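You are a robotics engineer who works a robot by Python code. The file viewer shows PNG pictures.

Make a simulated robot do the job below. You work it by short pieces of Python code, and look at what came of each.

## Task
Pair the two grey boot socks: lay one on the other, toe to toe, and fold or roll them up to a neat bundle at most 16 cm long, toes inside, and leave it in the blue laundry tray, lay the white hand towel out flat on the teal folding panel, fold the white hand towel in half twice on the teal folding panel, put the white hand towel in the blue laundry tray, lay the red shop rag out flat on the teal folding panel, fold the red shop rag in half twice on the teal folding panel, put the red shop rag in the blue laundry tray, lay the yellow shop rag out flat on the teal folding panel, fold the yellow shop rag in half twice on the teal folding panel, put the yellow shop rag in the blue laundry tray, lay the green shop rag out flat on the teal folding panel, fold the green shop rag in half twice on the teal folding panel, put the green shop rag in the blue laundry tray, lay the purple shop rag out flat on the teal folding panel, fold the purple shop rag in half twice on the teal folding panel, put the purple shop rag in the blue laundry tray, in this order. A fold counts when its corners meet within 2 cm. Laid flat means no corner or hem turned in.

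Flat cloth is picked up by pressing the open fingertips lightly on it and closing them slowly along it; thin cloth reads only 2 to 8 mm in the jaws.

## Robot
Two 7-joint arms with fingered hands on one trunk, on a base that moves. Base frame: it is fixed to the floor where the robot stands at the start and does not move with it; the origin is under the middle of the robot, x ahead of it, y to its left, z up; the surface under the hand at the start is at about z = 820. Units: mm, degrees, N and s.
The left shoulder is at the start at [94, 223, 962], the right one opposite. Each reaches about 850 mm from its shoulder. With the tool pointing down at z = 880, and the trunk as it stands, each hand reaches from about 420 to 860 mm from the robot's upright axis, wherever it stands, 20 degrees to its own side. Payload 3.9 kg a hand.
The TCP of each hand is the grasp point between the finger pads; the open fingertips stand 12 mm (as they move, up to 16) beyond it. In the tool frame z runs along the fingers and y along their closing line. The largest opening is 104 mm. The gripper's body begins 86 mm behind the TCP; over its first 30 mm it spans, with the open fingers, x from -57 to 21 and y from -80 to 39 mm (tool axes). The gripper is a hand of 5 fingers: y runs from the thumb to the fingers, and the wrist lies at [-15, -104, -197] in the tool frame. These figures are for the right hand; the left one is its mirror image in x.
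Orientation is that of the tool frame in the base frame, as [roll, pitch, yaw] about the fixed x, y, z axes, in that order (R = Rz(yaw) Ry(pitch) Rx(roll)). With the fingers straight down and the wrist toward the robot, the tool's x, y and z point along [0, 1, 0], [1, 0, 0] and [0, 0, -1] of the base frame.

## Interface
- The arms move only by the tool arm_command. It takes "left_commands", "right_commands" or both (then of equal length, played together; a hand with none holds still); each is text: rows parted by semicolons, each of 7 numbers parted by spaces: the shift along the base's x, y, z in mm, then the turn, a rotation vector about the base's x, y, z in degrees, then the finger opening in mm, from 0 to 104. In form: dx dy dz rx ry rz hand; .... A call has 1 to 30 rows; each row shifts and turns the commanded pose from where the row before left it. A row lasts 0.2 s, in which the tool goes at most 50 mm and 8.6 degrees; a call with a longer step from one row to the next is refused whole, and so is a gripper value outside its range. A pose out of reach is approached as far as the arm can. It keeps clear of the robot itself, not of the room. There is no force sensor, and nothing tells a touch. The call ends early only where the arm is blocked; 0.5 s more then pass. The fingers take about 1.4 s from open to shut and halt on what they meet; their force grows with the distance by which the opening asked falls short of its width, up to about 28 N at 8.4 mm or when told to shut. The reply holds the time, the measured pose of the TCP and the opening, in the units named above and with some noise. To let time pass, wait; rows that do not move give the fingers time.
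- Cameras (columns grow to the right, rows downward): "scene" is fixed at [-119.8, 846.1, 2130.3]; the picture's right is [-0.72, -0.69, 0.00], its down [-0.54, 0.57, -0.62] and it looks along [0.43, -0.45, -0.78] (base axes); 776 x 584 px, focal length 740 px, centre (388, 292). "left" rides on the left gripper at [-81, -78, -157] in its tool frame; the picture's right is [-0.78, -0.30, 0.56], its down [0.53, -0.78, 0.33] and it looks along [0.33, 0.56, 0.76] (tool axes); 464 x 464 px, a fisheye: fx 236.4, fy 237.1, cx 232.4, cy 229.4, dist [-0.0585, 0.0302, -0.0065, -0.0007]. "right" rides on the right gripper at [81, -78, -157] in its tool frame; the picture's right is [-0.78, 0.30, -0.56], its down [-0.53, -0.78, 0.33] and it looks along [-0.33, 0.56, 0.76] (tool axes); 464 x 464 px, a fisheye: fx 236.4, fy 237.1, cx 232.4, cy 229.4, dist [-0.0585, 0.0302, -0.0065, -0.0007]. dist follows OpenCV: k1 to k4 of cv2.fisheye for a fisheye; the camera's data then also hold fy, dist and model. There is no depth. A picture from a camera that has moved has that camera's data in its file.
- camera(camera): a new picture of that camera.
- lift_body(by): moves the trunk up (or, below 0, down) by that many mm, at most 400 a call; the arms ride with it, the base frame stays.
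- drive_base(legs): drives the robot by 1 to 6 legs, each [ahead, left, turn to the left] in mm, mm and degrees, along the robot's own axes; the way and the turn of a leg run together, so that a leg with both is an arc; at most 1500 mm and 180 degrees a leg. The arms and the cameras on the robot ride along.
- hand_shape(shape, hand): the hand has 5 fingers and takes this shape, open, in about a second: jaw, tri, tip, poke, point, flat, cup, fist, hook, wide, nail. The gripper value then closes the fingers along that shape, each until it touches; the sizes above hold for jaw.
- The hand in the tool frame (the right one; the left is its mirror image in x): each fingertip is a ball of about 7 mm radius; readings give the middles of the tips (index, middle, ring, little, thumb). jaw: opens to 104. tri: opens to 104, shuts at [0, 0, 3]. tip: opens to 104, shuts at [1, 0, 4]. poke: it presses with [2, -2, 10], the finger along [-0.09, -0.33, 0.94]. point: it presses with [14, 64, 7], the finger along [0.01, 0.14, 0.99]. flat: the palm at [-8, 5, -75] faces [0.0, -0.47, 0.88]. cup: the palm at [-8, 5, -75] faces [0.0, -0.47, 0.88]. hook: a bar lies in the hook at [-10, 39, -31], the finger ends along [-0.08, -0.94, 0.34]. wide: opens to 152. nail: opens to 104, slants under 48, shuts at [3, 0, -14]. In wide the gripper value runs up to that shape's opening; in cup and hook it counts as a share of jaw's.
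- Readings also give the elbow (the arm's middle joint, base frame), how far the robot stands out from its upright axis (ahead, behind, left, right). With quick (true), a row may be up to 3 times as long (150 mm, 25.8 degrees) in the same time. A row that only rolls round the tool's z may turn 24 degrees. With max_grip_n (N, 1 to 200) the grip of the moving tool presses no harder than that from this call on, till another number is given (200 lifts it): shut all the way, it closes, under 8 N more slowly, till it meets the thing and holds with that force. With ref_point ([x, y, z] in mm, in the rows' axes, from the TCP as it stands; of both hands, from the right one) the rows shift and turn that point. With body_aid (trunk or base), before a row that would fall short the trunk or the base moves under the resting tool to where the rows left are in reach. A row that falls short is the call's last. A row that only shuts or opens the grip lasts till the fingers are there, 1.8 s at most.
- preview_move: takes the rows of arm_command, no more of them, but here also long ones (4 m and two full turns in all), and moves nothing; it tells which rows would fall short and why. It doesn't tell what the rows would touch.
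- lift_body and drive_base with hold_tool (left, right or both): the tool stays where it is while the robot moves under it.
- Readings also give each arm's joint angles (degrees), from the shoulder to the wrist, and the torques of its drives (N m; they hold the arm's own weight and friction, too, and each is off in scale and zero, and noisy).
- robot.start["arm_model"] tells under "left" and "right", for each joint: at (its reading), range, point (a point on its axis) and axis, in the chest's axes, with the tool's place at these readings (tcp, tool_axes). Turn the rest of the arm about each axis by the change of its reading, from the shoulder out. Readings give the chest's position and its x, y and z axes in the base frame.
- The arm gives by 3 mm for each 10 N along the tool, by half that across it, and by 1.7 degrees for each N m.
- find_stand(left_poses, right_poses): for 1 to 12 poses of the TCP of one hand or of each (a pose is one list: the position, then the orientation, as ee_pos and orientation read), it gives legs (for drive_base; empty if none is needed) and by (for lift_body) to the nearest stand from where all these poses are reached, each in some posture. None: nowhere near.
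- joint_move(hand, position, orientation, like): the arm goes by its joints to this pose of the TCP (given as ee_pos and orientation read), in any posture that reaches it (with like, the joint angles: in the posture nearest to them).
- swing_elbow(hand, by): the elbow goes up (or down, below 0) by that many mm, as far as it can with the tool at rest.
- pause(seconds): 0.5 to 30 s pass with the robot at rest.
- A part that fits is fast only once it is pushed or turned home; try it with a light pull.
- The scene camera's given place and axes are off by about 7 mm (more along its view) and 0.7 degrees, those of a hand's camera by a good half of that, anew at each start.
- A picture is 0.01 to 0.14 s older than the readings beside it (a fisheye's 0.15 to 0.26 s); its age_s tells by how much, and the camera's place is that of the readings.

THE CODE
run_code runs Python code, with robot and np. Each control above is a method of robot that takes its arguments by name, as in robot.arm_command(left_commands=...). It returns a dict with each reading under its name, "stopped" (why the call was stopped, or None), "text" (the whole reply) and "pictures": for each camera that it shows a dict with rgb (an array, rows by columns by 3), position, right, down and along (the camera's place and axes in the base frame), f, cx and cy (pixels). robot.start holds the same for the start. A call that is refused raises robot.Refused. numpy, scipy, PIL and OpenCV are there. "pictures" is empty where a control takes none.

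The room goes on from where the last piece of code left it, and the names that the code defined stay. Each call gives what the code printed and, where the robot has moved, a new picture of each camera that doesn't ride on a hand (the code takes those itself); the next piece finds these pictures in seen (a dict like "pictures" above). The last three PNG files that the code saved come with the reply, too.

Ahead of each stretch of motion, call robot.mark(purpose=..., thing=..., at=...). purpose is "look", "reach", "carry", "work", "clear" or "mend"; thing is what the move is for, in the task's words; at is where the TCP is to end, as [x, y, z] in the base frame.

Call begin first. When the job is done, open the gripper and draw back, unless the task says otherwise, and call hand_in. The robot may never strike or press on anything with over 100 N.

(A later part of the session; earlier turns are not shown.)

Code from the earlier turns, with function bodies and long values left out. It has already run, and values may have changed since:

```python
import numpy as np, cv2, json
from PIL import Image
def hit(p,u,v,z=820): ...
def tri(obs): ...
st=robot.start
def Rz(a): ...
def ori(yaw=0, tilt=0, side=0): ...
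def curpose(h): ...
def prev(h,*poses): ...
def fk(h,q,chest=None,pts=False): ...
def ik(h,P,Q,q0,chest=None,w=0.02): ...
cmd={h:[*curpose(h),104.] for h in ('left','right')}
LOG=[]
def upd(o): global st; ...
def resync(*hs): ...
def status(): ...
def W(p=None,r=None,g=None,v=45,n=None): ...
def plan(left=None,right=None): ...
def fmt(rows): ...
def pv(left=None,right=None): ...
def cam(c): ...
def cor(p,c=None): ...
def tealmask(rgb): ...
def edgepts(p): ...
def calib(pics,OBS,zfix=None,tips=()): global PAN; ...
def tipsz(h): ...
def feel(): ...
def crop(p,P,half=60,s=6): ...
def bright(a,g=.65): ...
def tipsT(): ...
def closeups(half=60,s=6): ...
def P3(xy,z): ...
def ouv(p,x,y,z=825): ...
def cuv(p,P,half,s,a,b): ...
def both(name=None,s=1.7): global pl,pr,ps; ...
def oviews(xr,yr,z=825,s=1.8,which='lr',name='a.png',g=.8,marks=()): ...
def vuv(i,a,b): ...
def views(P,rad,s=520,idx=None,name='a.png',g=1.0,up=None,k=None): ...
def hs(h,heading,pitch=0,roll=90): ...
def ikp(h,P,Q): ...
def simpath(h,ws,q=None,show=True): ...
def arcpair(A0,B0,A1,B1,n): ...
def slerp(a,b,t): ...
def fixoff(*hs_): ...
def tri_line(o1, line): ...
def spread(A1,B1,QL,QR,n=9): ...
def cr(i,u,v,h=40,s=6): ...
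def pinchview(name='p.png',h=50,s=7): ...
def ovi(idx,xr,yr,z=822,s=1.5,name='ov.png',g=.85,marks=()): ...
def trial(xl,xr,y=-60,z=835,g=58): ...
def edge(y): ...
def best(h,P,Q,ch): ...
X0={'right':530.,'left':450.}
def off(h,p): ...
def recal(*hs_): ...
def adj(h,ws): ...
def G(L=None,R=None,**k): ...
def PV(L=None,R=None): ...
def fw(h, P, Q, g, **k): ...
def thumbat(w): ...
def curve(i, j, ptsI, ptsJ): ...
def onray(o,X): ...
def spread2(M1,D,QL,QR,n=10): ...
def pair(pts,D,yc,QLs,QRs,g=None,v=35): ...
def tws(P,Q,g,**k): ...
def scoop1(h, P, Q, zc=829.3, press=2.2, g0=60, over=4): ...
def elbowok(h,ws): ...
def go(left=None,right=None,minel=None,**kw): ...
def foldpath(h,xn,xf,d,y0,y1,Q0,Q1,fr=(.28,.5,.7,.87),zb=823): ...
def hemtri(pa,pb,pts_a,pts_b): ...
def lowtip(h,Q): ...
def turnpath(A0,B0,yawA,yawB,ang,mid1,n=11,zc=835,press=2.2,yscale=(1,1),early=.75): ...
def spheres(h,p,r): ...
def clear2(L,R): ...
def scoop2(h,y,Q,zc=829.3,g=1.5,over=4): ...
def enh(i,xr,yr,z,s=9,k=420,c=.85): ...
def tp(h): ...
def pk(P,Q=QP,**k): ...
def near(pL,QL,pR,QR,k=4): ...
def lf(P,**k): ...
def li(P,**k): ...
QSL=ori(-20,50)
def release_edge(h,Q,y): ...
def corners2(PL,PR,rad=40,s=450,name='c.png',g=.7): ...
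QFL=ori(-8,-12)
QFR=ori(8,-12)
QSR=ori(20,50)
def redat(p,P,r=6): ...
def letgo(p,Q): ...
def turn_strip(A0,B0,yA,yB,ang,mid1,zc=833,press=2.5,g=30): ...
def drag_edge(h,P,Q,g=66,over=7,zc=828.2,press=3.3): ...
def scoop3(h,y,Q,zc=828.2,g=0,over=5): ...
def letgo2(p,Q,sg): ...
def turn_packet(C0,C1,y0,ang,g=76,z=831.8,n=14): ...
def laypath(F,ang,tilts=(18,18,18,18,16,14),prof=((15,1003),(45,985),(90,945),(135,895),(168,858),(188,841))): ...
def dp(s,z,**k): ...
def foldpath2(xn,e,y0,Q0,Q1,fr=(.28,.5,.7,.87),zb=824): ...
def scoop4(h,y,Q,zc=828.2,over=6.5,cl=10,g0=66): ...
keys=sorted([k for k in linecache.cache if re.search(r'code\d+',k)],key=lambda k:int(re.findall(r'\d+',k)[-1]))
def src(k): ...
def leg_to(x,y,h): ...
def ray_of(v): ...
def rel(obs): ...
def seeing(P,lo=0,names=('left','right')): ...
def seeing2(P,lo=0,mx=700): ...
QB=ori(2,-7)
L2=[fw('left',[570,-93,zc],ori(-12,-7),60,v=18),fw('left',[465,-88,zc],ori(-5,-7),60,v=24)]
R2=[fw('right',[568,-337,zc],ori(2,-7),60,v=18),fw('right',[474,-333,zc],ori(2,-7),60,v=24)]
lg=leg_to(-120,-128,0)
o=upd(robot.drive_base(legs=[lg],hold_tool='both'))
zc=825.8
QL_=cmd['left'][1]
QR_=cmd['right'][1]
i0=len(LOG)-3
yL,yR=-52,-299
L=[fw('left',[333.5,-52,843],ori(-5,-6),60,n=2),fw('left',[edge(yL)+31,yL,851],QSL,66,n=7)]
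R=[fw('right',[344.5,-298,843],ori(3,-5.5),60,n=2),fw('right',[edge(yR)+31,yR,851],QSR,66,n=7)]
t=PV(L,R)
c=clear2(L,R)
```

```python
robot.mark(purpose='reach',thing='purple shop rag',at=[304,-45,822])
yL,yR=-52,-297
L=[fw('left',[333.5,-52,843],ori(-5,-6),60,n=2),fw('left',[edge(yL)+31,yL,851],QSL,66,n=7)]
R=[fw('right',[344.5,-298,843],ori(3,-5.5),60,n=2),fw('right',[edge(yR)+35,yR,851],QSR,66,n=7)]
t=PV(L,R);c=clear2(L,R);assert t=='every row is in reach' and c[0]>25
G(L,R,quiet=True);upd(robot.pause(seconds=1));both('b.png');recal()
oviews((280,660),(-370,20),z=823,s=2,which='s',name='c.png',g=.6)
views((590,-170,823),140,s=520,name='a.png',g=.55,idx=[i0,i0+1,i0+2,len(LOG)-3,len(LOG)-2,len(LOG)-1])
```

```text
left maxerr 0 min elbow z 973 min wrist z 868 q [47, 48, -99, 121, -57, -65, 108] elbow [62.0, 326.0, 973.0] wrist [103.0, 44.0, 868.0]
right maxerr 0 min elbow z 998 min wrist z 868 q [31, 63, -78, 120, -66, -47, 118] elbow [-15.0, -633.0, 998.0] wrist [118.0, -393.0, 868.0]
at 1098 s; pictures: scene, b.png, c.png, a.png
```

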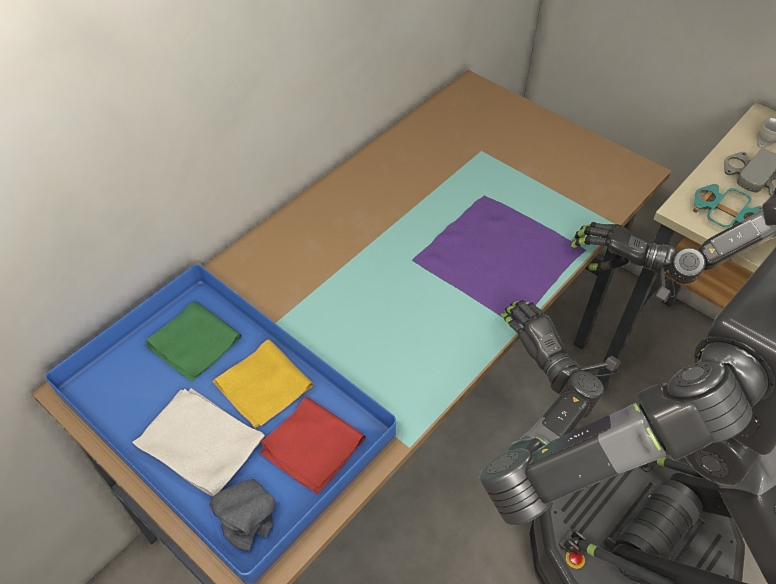

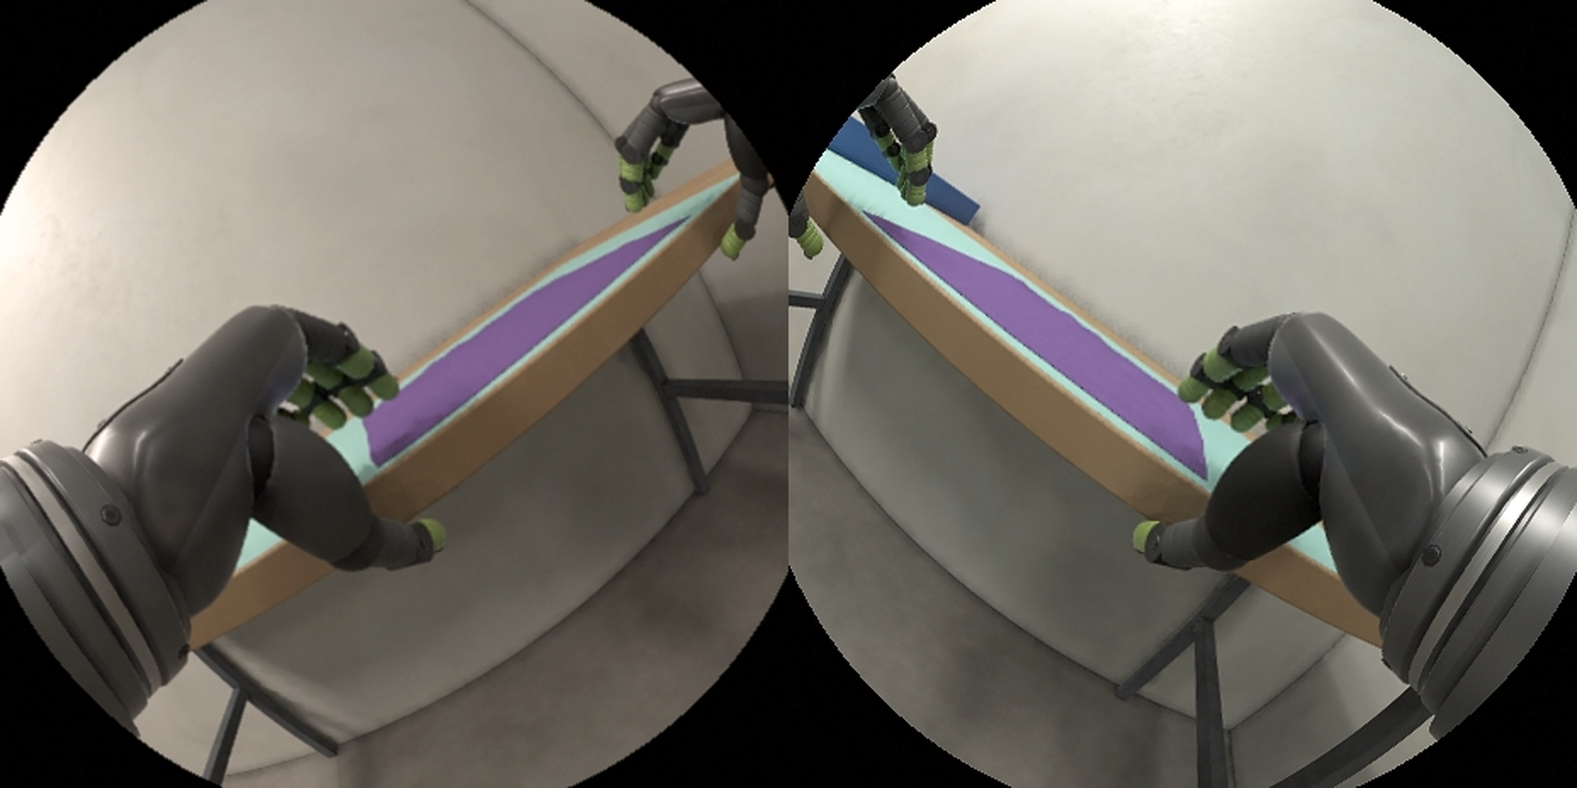

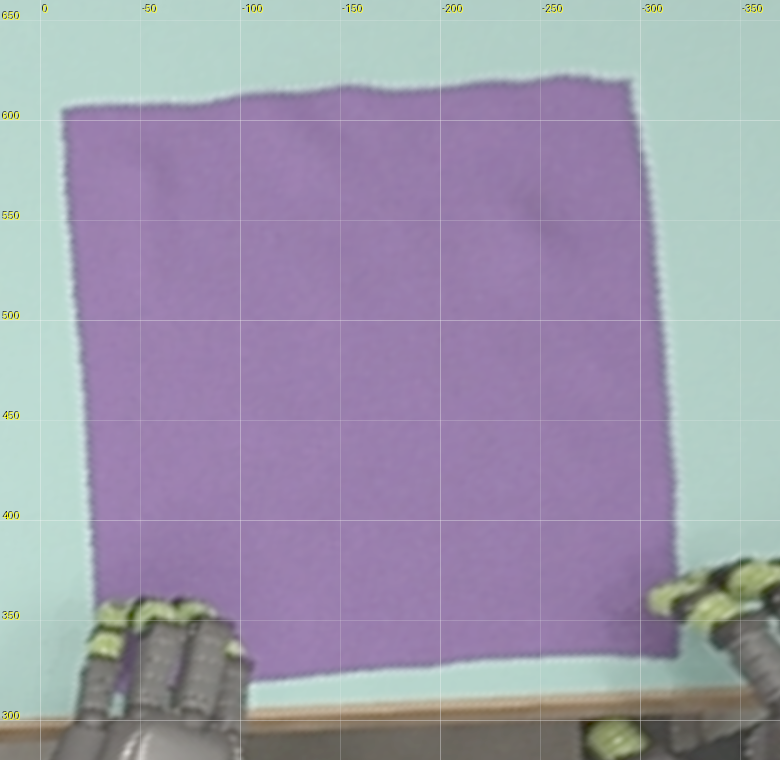

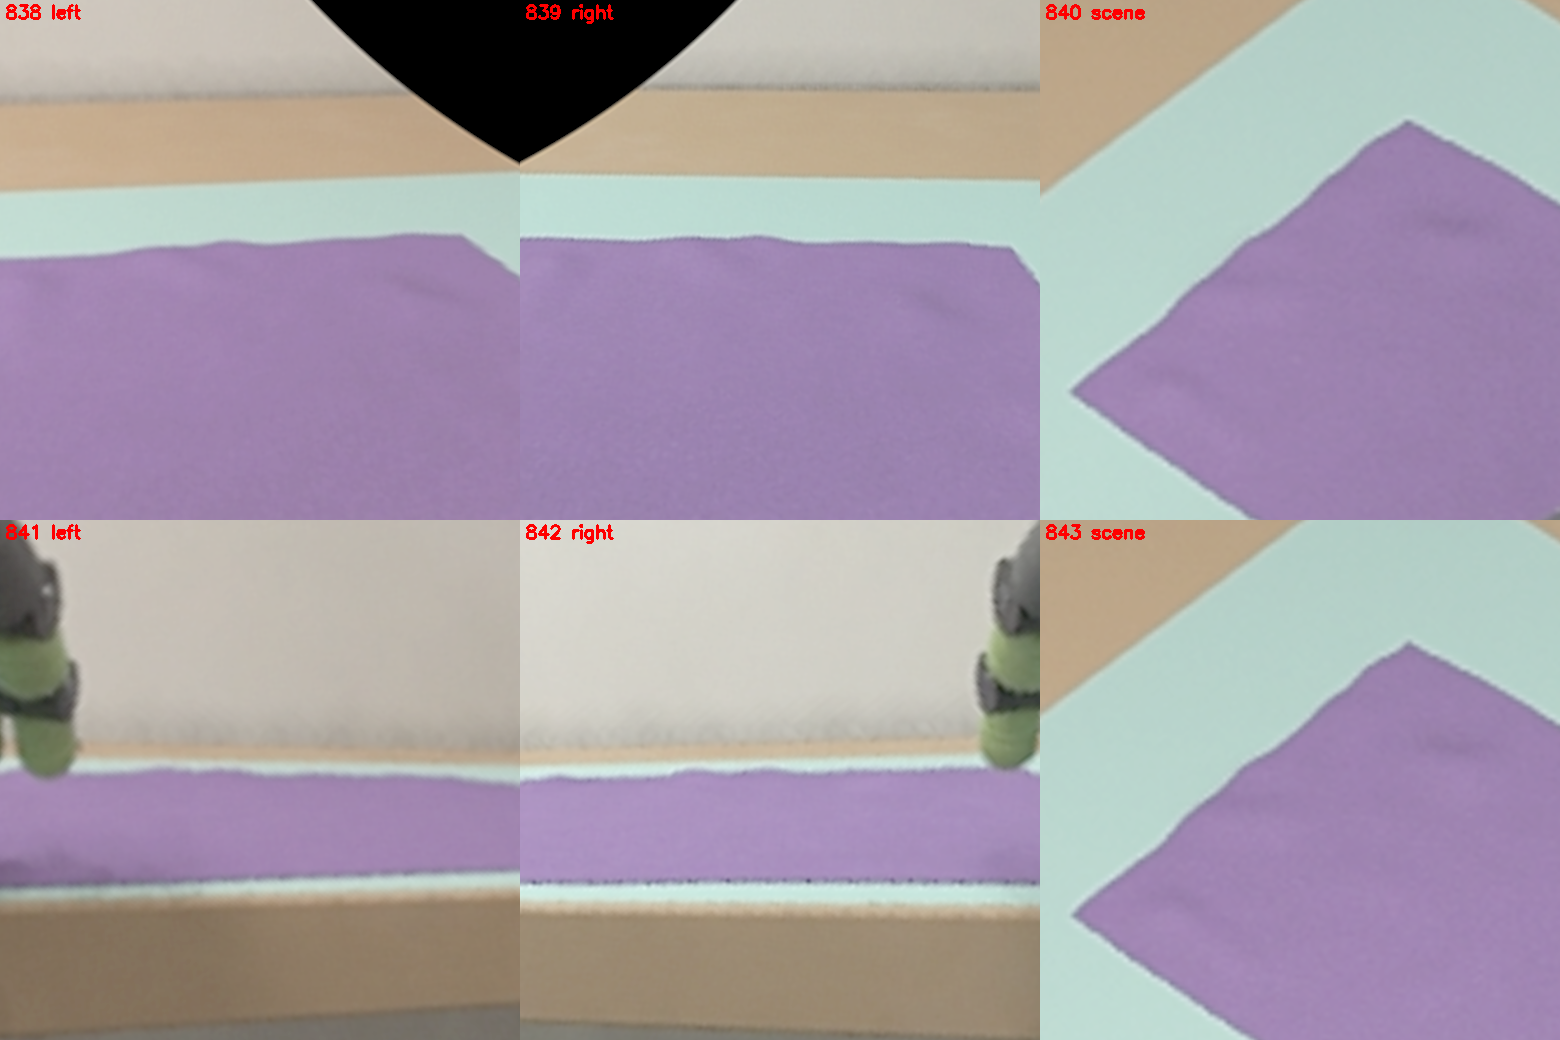

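```python
yL,yR=-51.5,-298.5
robot.mark(purpose='work',thing='purple shop rag',at=[279,-44,800])
L=drag_edge('left',(339.5,yL),QSL,over=7);R=drag_edge('right',(355.5,yR),QSR,over=7)
t=PV(L,R);print(t);assert t=='every row is in reach'
G(L,R,quiet=True);both('b.png');feel()
corners2((edge(yL),yL,822),(edge(yR),yR,822),g=.6)
```

```text
left maxerr 0 min elbow z 957 min wrist z 844 q [41, 48, -99, 120, -63, -66, 109] elbow [45.0, 323.0, 957.0] wrist [79.0, 45.0, 844.0]
right maxerr 0 min elbow z 981 min wrist z 842 q [25, 62, -78, 118, -73, -49, 122] elbow [-30.0, -632.0, 987.0] wrist [90.0, -395.0, 842.0]
every row is in reach
left cmdz 796.9 z 797.5 tips [820.5 820.1 821.2 830.5 756.9] gap 66.6 tq [6.23, 4.43, 1.87, 3.76, -0.13, 0.19, -0.05]
right cmdz 795.6 z 797.5 tips [820.5 820.6 822.1 830.9 757.1] gap 69.1 tq [2.62, 8.15, 2.62, 2.91, 0.13, 0.22, -0.02]
at 1101 s; pictures: scene, b.png, c.png
```

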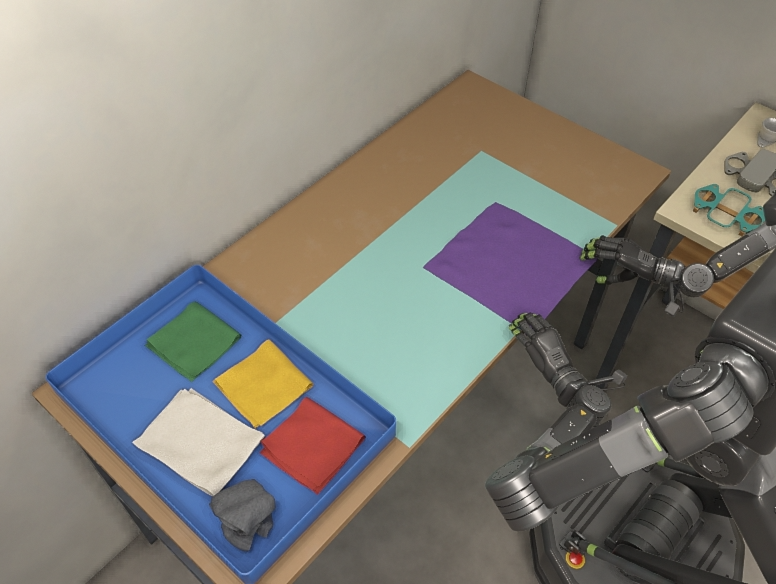

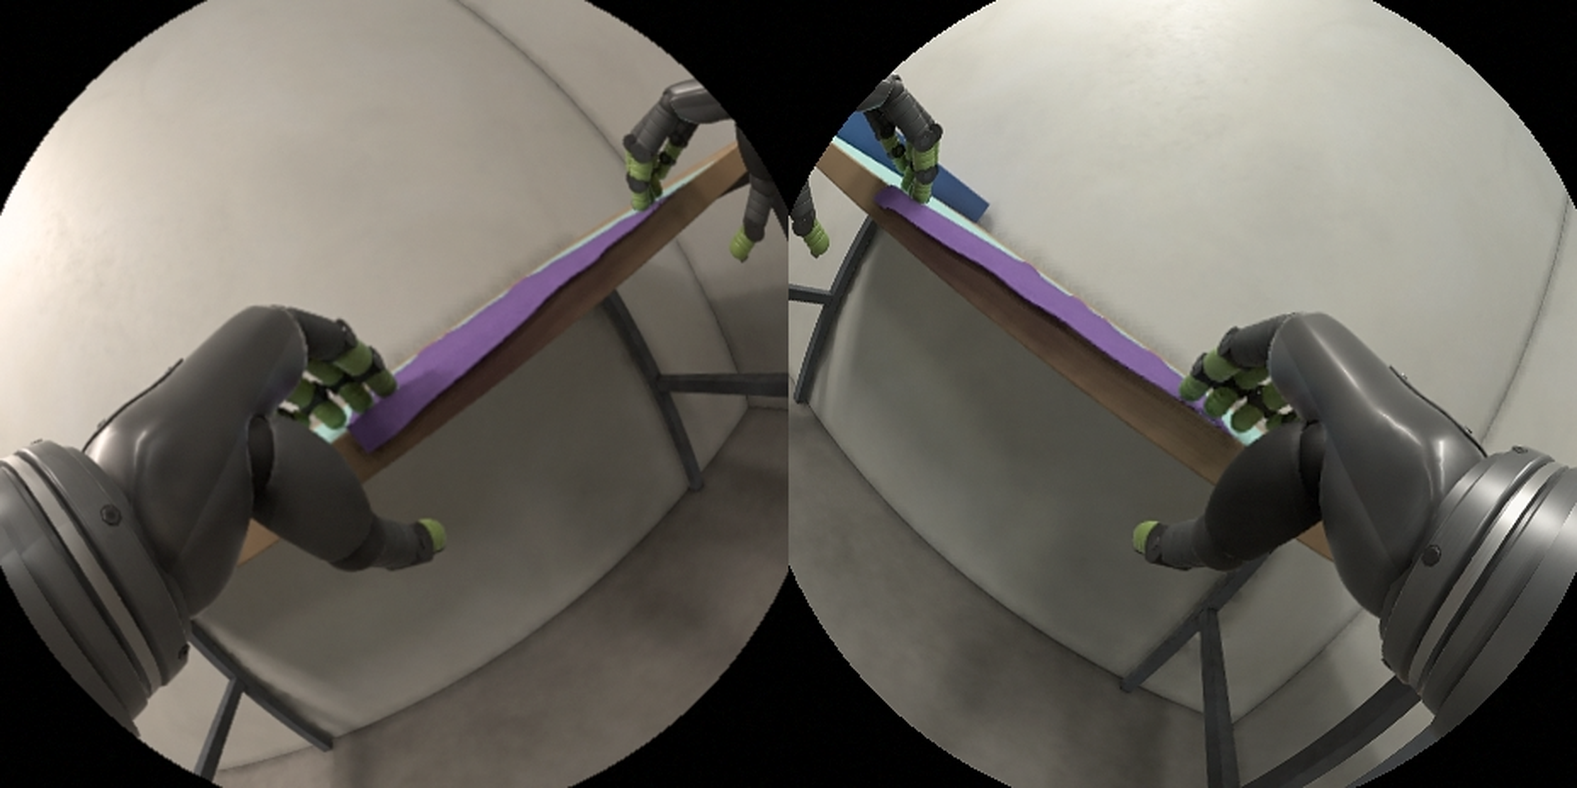

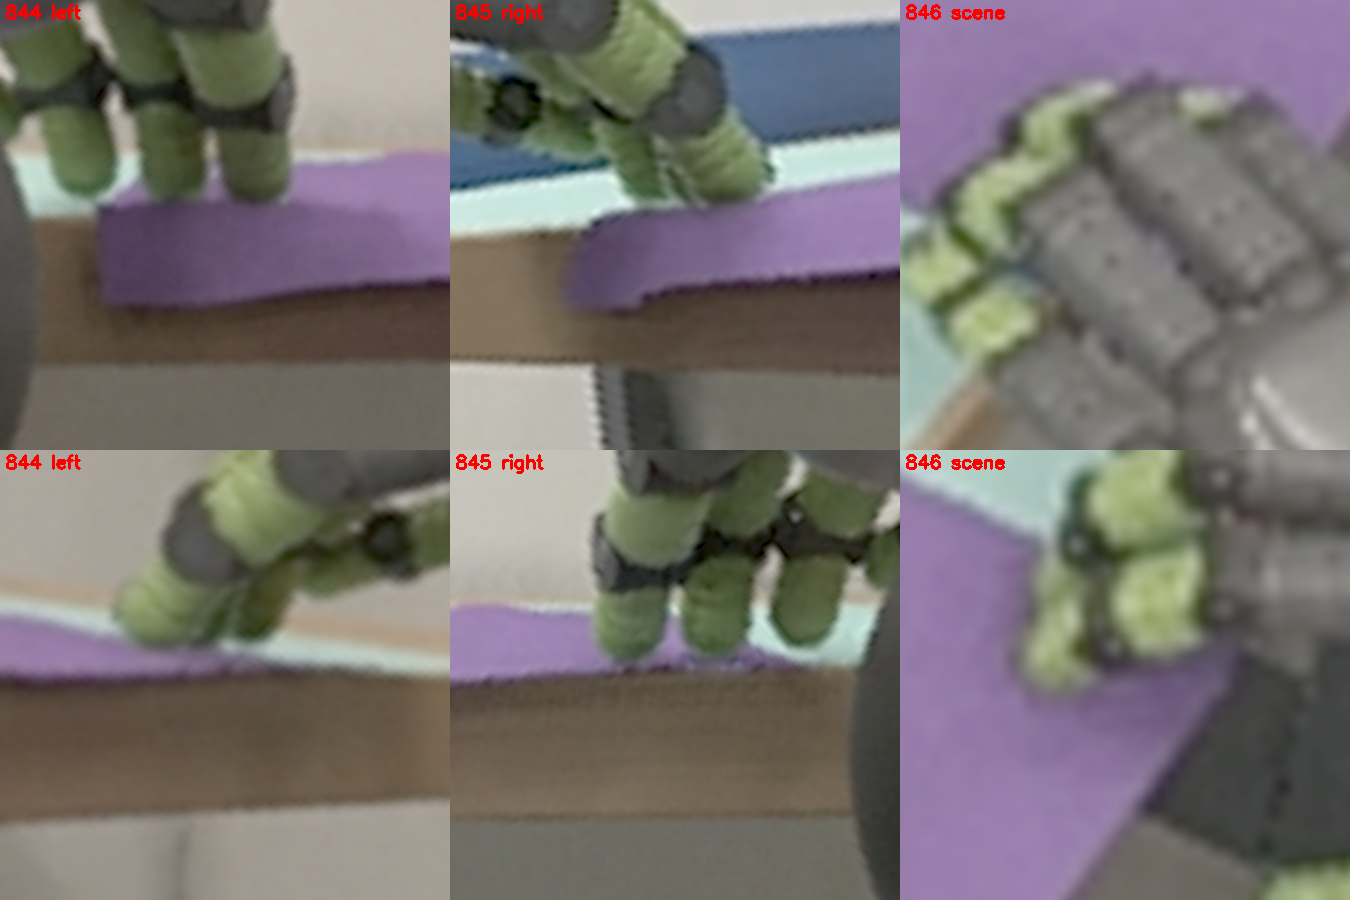

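```python
views((edge(yL),yL,822),40,s=450,name='c.png',g=.6,k=3)
print('L tip',tri([vuv(844,103,305),vuv(845,570,305)]),edge(-33),'L hem',tri([vuv(844,190,308),vuv(845,635,308)]))
print(tipsz('left').round(1)[:2],tipsz('right').round(1)[:2],edge(yL),edge(yR))
views((edge(yR),yR,822),50,s=520,name='c.png',g=.6,k=3)
oviews((260,400),(-370,0),z=822,s=3,which='s',name='a.png',g=.6)
```

```text
L tip (array([289.5, -31. , 809.1]), [0.1, 0.1]) 298.551 L hem (array([293. , -45.6, 808. ]), [0.0, 0.0])
[[306.1 -59.6 827.5]
 [311.3 -44.2 827.1]] [[ 317.6 -288.6  827.5]
 [ 323.5 -305.3  827.6]] 299.4205 311.0295
at 1101 s; pictures: c.png, a.png
```

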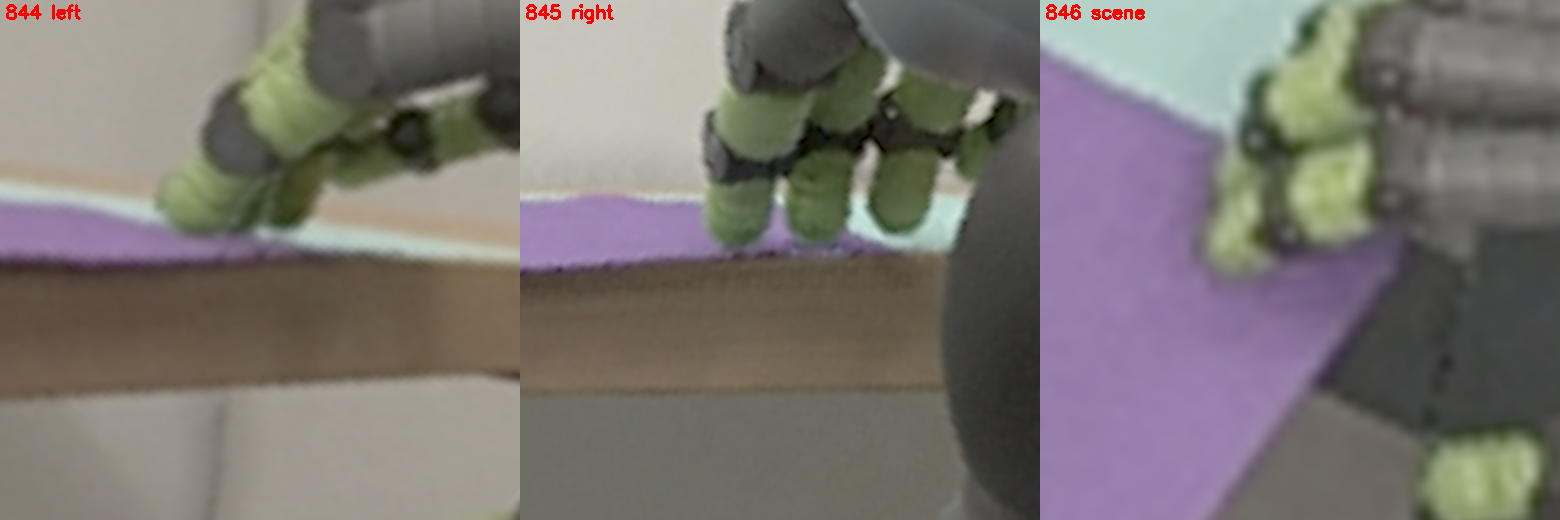

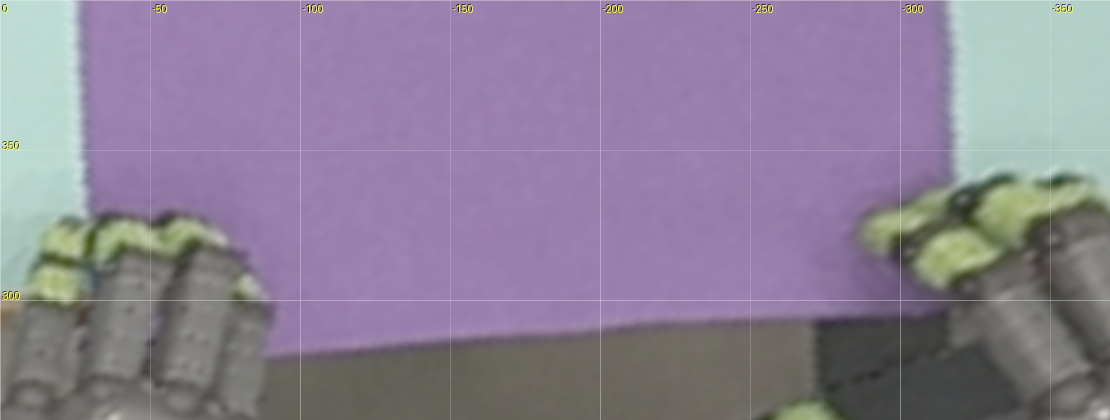

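```python
low=[(i,LOG[i]['name'],np.round(LOG[i]['position']).tolist()) for i in range(520,800) if LOG[i]['name']=='left' and LOG[i]['position'][2]<850];print(low)
```

```text
[(523, 'left', [79.0, 188.0, 838.0]), (559, 'left', [82.0, 126.0, 839.0]), (580, 'left', [80.0, 213.0, 836.0]), (625, 'left', [79.0, 195.0, 837.0]), (667, 'left', [98.0, 166.0, 837.0]), (673, 'left', [79.0, 173.0, 840.0]), (691, 'left', [84.0, 120.0, 837.0]), (721, 'left', [80.0, 222.0, 835.0]), (763, 'left', [86.0, 70.0, 840.0]), (781, 'left', [87.0, 28.0, 840.0])]
at 1101 s; pictures: none, as the robot has not moved
```

```python
rows=[]
for i in (523,673,763,844):
    yy=LOG[i]['position'][1]-70+83
    if i==844: yy=-51.5
    views((edge(yy),yy,820),40,s=380,name='c.png',g=.6,k=2,idx=[i,i+1]);rows.append(np.array(Image.open('c.png')))
Image.fromarray(np.vstack([np.hstack(rows[:2]),np.hstack(rows[2:])])).save('c.png')
print(LOG[844]['position'])
```

```text
[ 90.6 -61.2 838.1]
at 1101 s; pictures: c.png
```

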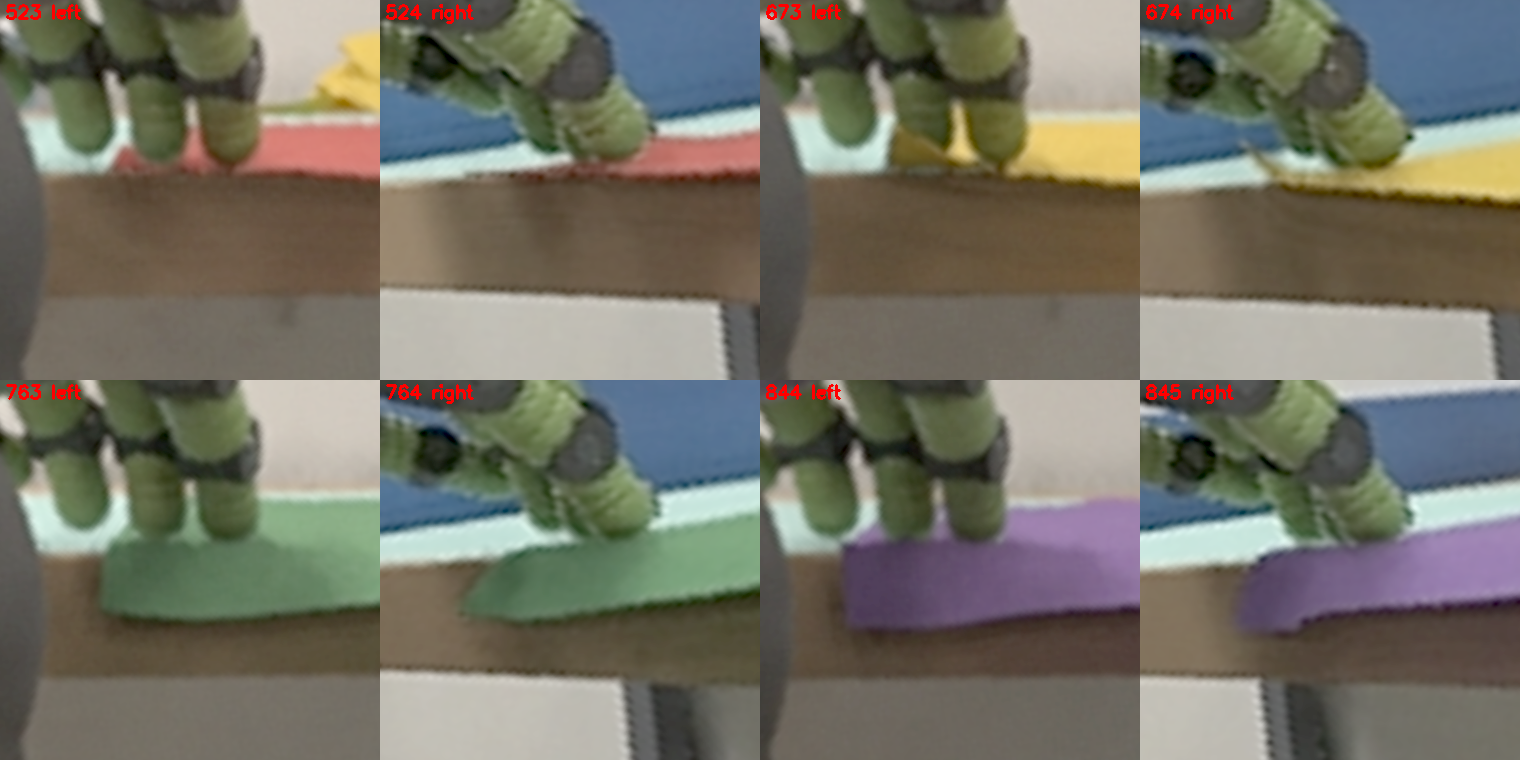

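```python
G([fw('left',[edge(yL)+13,yL,825.4],QSL,66,n=2)],None,quiet=True);both();print(tipsz('left').round(1)[:2])
views((edge(yL),yL,820),40,s=520,name='c.png',g=.6,k=3)
```

```text
[[306.4 -60.2 826.3]
 [311.3 -43.7 827.3]]
at 1101 s; pictures: scene, c.png
```

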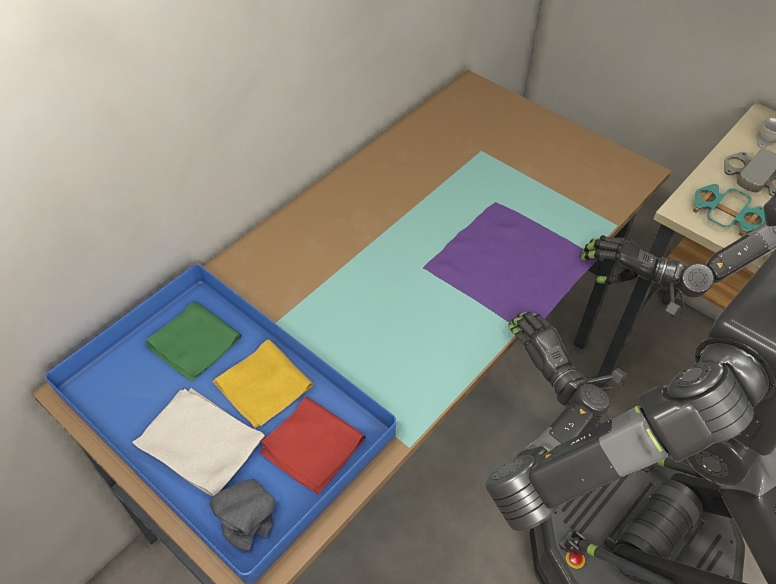

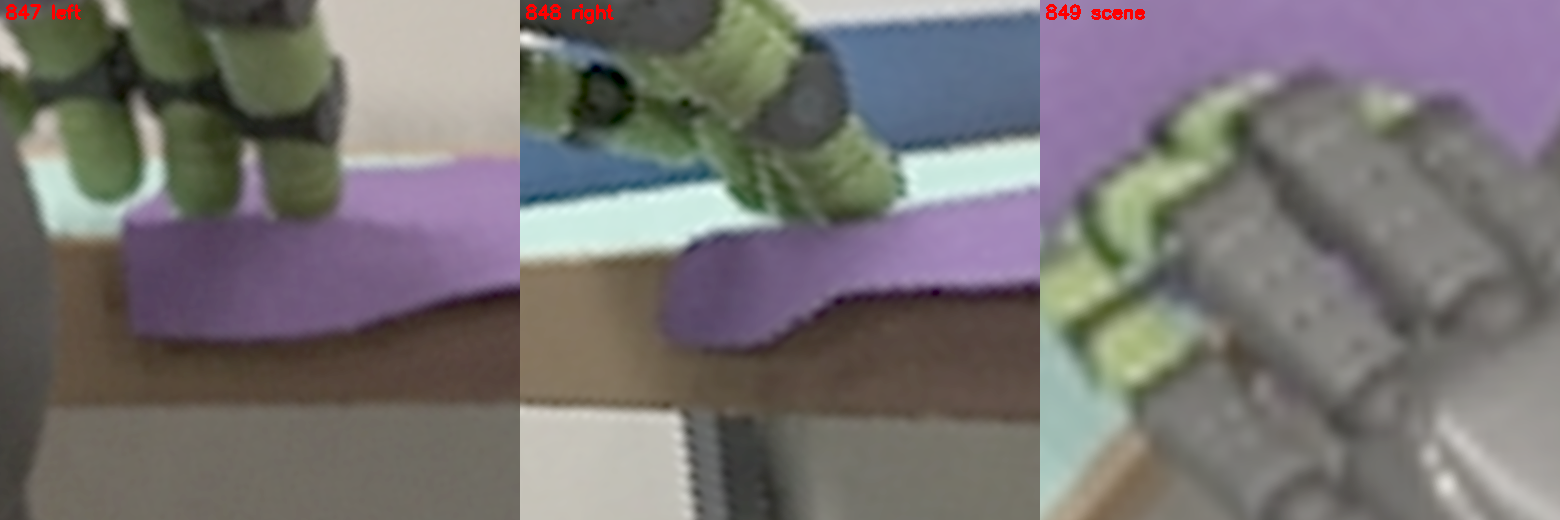

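```python
G([fw('left',[edge(yL)+8,yL,830.6],QSL,66,n=1)],None,quiet=True);both();print(tipsz('left').round(1)[:2])
views((edge(yL),yL,820),40,s=520,name='c.png',g=.6,k=3)
```

```text
[[302.5 -58.1 829.3]
 [307.2 -42.2 827.7]]
at 1102 s; pictures: scene, c.png
```

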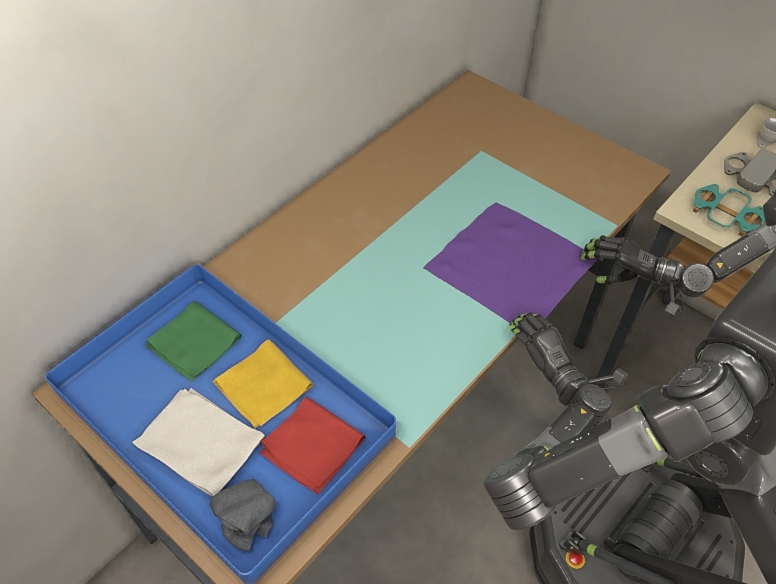

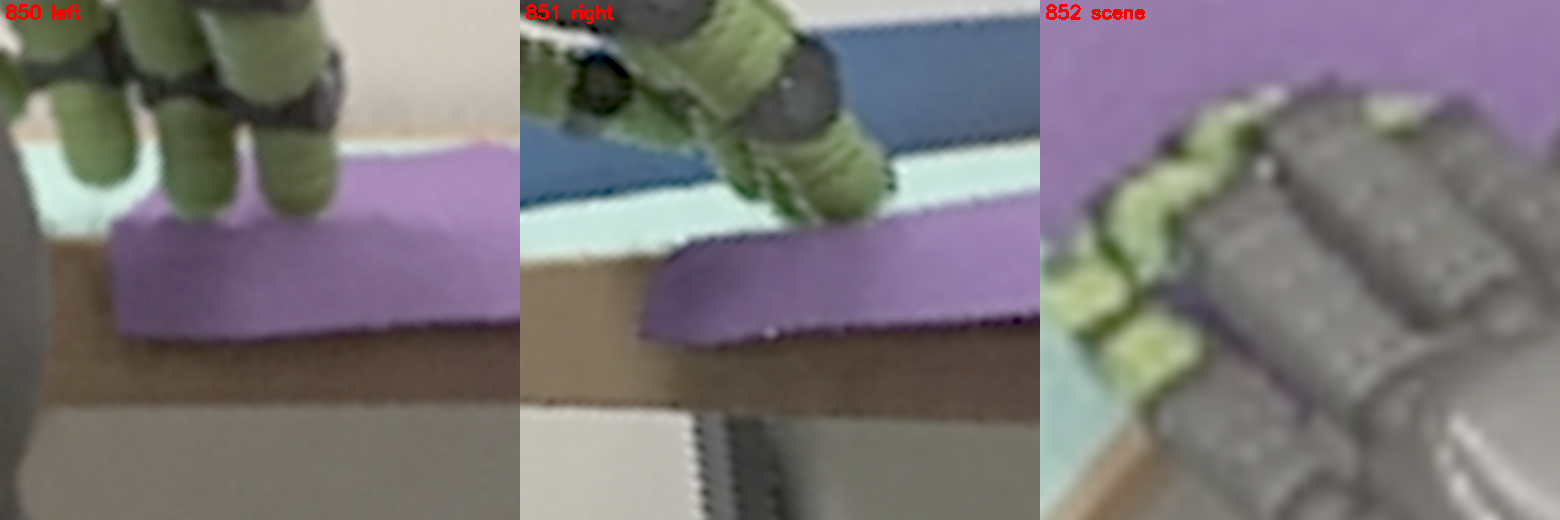

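```python
T=tri([vuv(850,116,333),vuv(851,639,335)]);print(T,edge(T[0][1]))
curve(850,851,[(160,340),(200,341),(240,340),(280,337),(330,332)],[(639,335),(670,344),(700,345),(740,340),(800,332),(900,323),(1000,316)])
status()
```

```text
(array([286. , -31. , 810.6]), [0.3, 0.3]) 298.457
(160, 340) [642. 336.] (array([281.6, -37.9, 810.8]), [0.0, 0.0])
(200, 341) [642. 336.] (array([277.3, -43.9, 811.5]), [0.0, 0.0])
(240, 340) [745. 339.] (array([293.1, -48.7, 808.6]), [0.0, 0.0])
(280, 337) [768. 336.] (array([292.7, -54.7, 809.1]), [0.0, 0.0])
(330, 332) [804. 332.] (array([293.7, -62.2, 809.7]), [0.0, 0.0])
left [278.9 -43.1 802.4] err [-0.9  1.  -0.2] ang 0.2 gap 62.9 elbow [56.0, 325.0, 963.0] q [44, 48, -101, 121, -61, -67, 109]
right [ 290.2 -305.8  798.2] err [-0.2  0.1  2.6] ang 0.8 gap 65.7 elbow [-30.0, -632.0, 986.0] q [24, 62, -77, 119, -74, -50, 122]
at 1102 s; pictures: none, as the robot has not moved
```

```python
robot.mark(purpose='work',thing='purple shop rag',at=[300,-50,855])
L=scoop4('left',yL,QSL,over=7,cl=8.5,g0=63,zc=828.6);R=scoop4('right',yR,QSR,over=7,zc=829.0)
L+=[W(L[3]['p']+[8,0,24],QSL,0,n=2)];R+=[W(R[3]['p']+[8,0,23.5],QSR,0,n=2)]
G(L,R,quiet=True);both('b.png');print(st['left_fingertips'],st['right_fingertips'])
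corners2(tp('left'),tp('right'),g=.6)
oviews((280,660),(-370,20),z=823,s=2,which='s',name='a.png',g=.6)
```

```text
[[-7.3, 5.2, 5.1], [11.3, 2.5, 3.9], [27.8, -0.6, 0.0], [43.3, 2.1, -12.4], [-0.1, -8.7, 3.7]] [[6.5, 3.2, 4.5], [-10.0, 3.6, 3.3], [-28.1, -1.2, 1.5], [-43.1, 0.7, -12.0], [0.1, -8.8, 3.7]]
at 1106 s; pictures: scene, b.png, c.png, a.png
```

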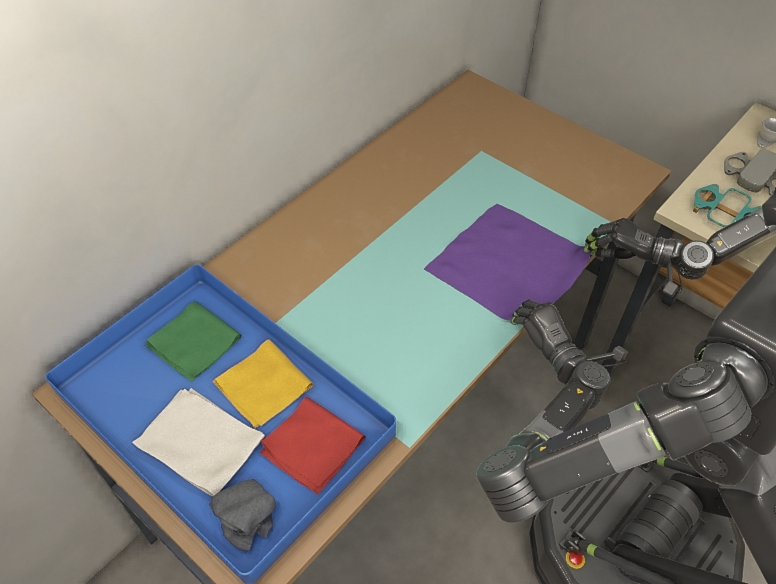

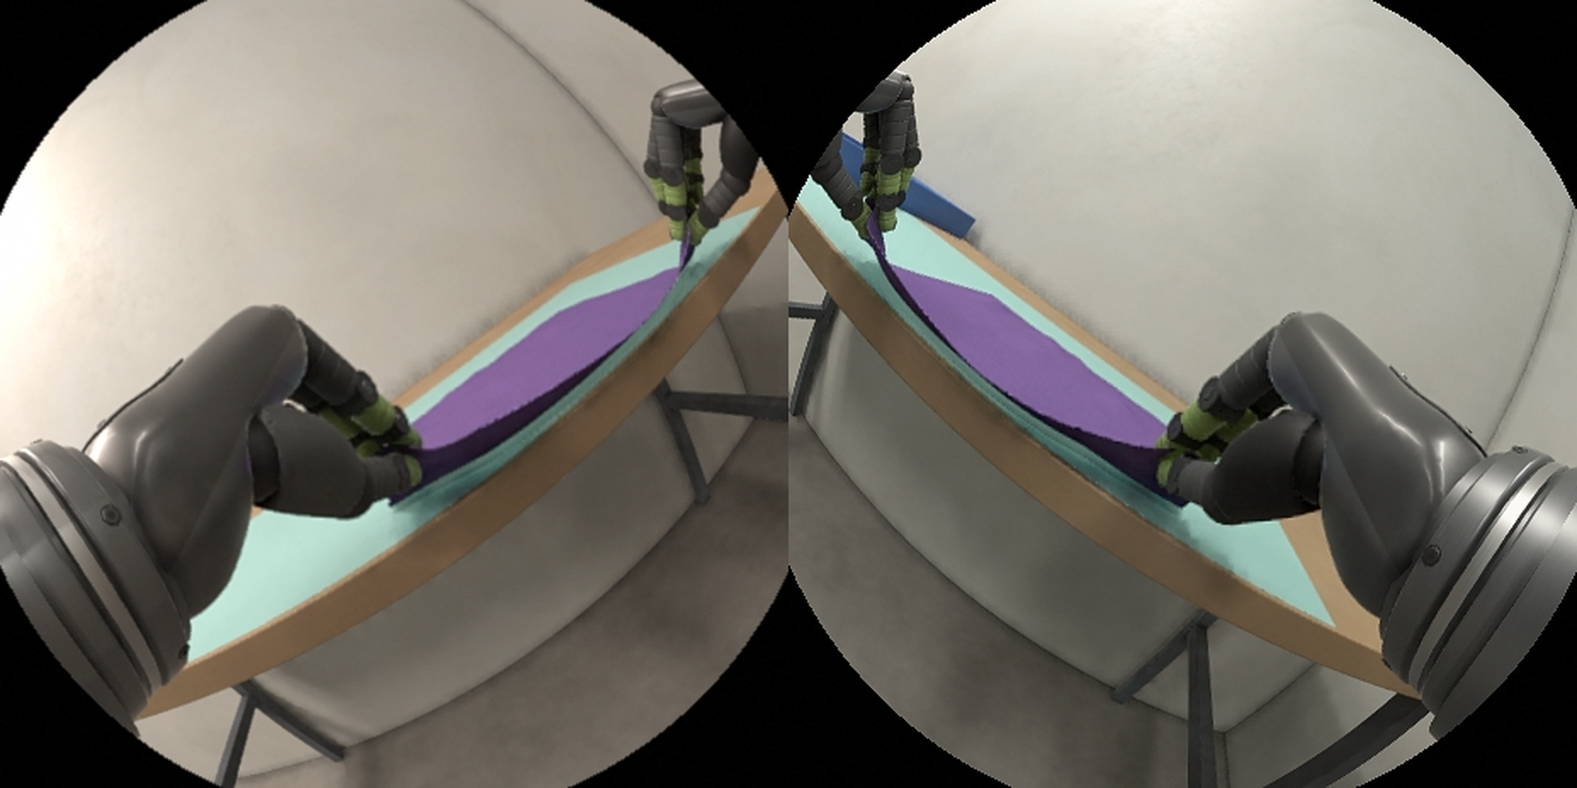

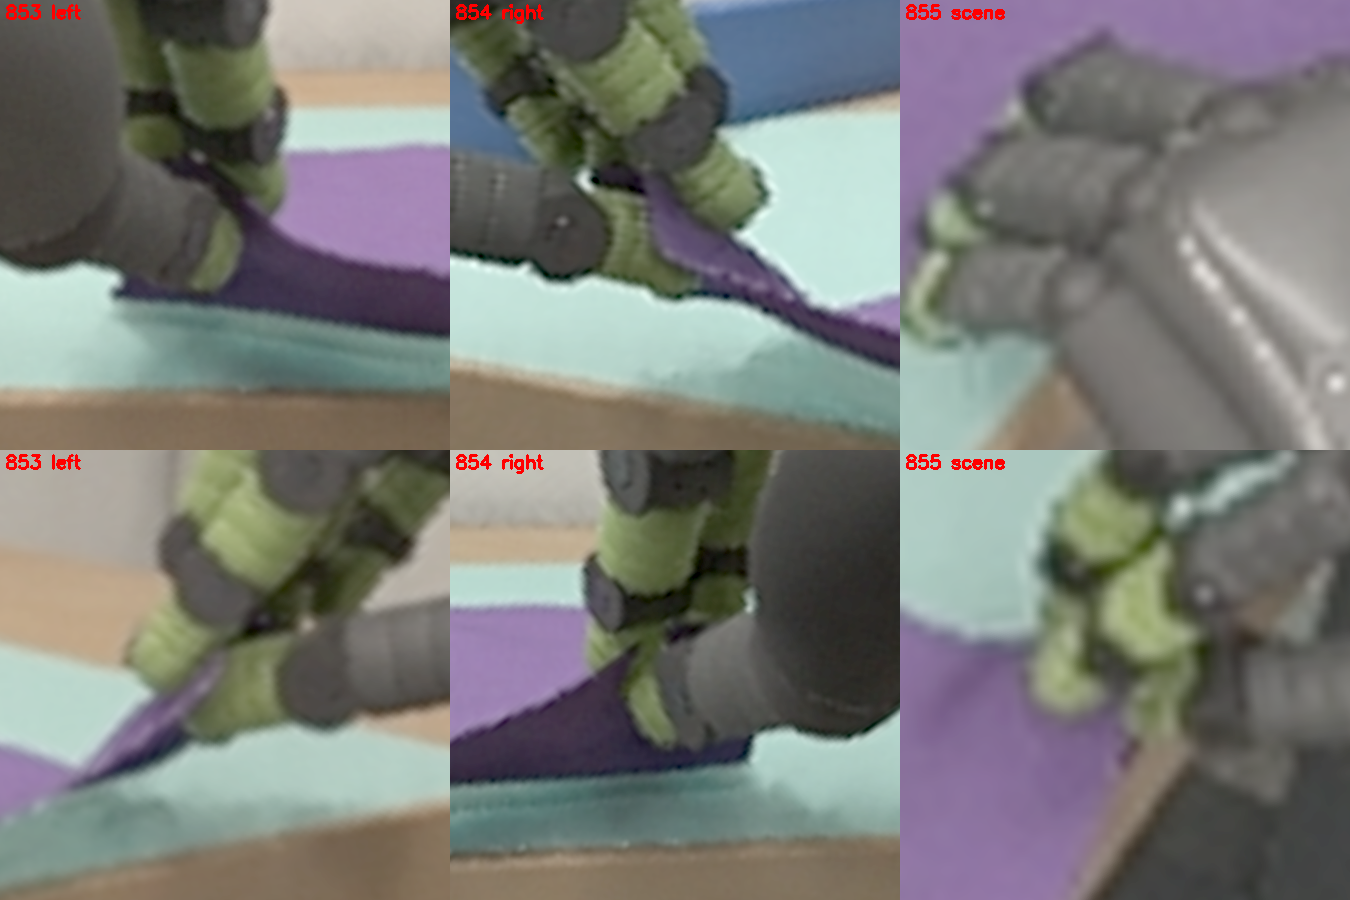

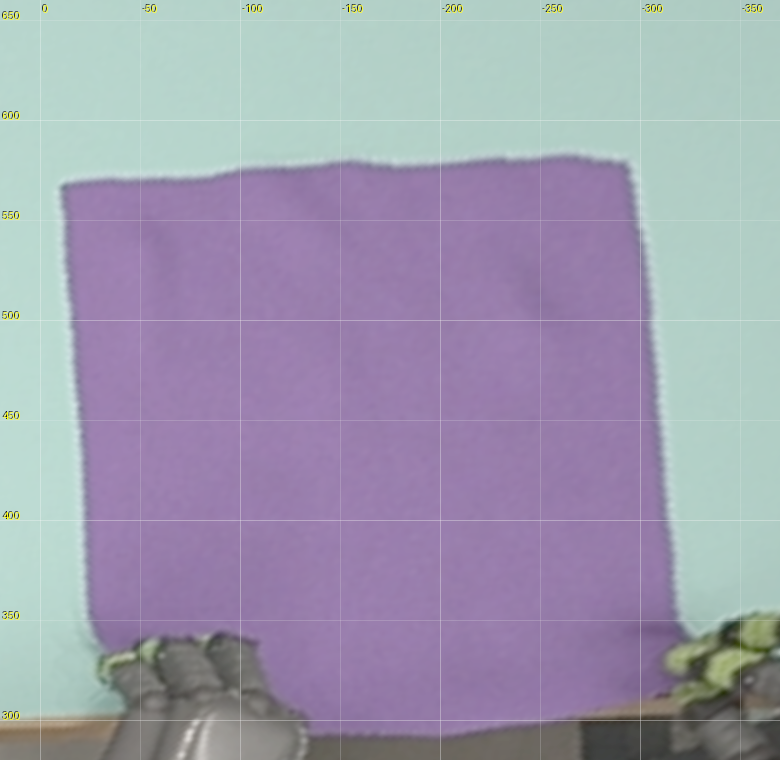

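```python
pL,pR=tp('left'),tp('right');print(pL,pR)
eL=np.array([546,-30,839.]);eR=np.array([558,-277,839.])
robot.mark(purpose='work',thing='purple shop rag',at=list(eL))
L=foldpath2(298,eL,pL[1],QSL,QFL,zb=823);R=foldpath2(310,eR,pR[1],QSR,QFR,zb=823)
t=PV(L,R);c=clear2(L,R);print([np.round(w['p']) for w in L],t,c);assert t=='every row is in reach' and c[0]>20
G(L,R,quiet=True);both('b.png')
oviews((390,630),(-340,30),z=825,s=1.4,which='lrs',name='a.png',g=.55)
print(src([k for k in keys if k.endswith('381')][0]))
```

```text
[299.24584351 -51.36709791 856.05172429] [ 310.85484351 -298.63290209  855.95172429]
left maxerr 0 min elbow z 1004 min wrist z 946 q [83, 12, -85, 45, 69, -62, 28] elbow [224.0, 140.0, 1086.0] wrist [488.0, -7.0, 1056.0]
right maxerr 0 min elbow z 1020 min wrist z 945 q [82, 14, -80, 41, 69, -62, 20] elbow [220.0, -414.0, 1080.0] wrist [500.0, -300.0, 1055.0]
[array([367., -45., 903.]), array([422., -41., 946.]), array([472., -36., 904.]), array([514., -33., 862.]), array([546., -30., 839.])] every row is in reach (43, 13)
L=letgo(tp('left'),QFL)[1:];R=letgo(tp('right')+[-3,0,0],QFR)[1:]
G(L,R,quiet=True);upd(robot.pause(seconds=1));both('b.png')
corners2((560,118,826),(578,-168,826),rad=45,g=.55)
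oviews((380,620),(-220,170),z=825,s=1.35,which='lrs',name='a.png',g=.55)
at 1115 s; pictures: scene, b.png, a.png
```

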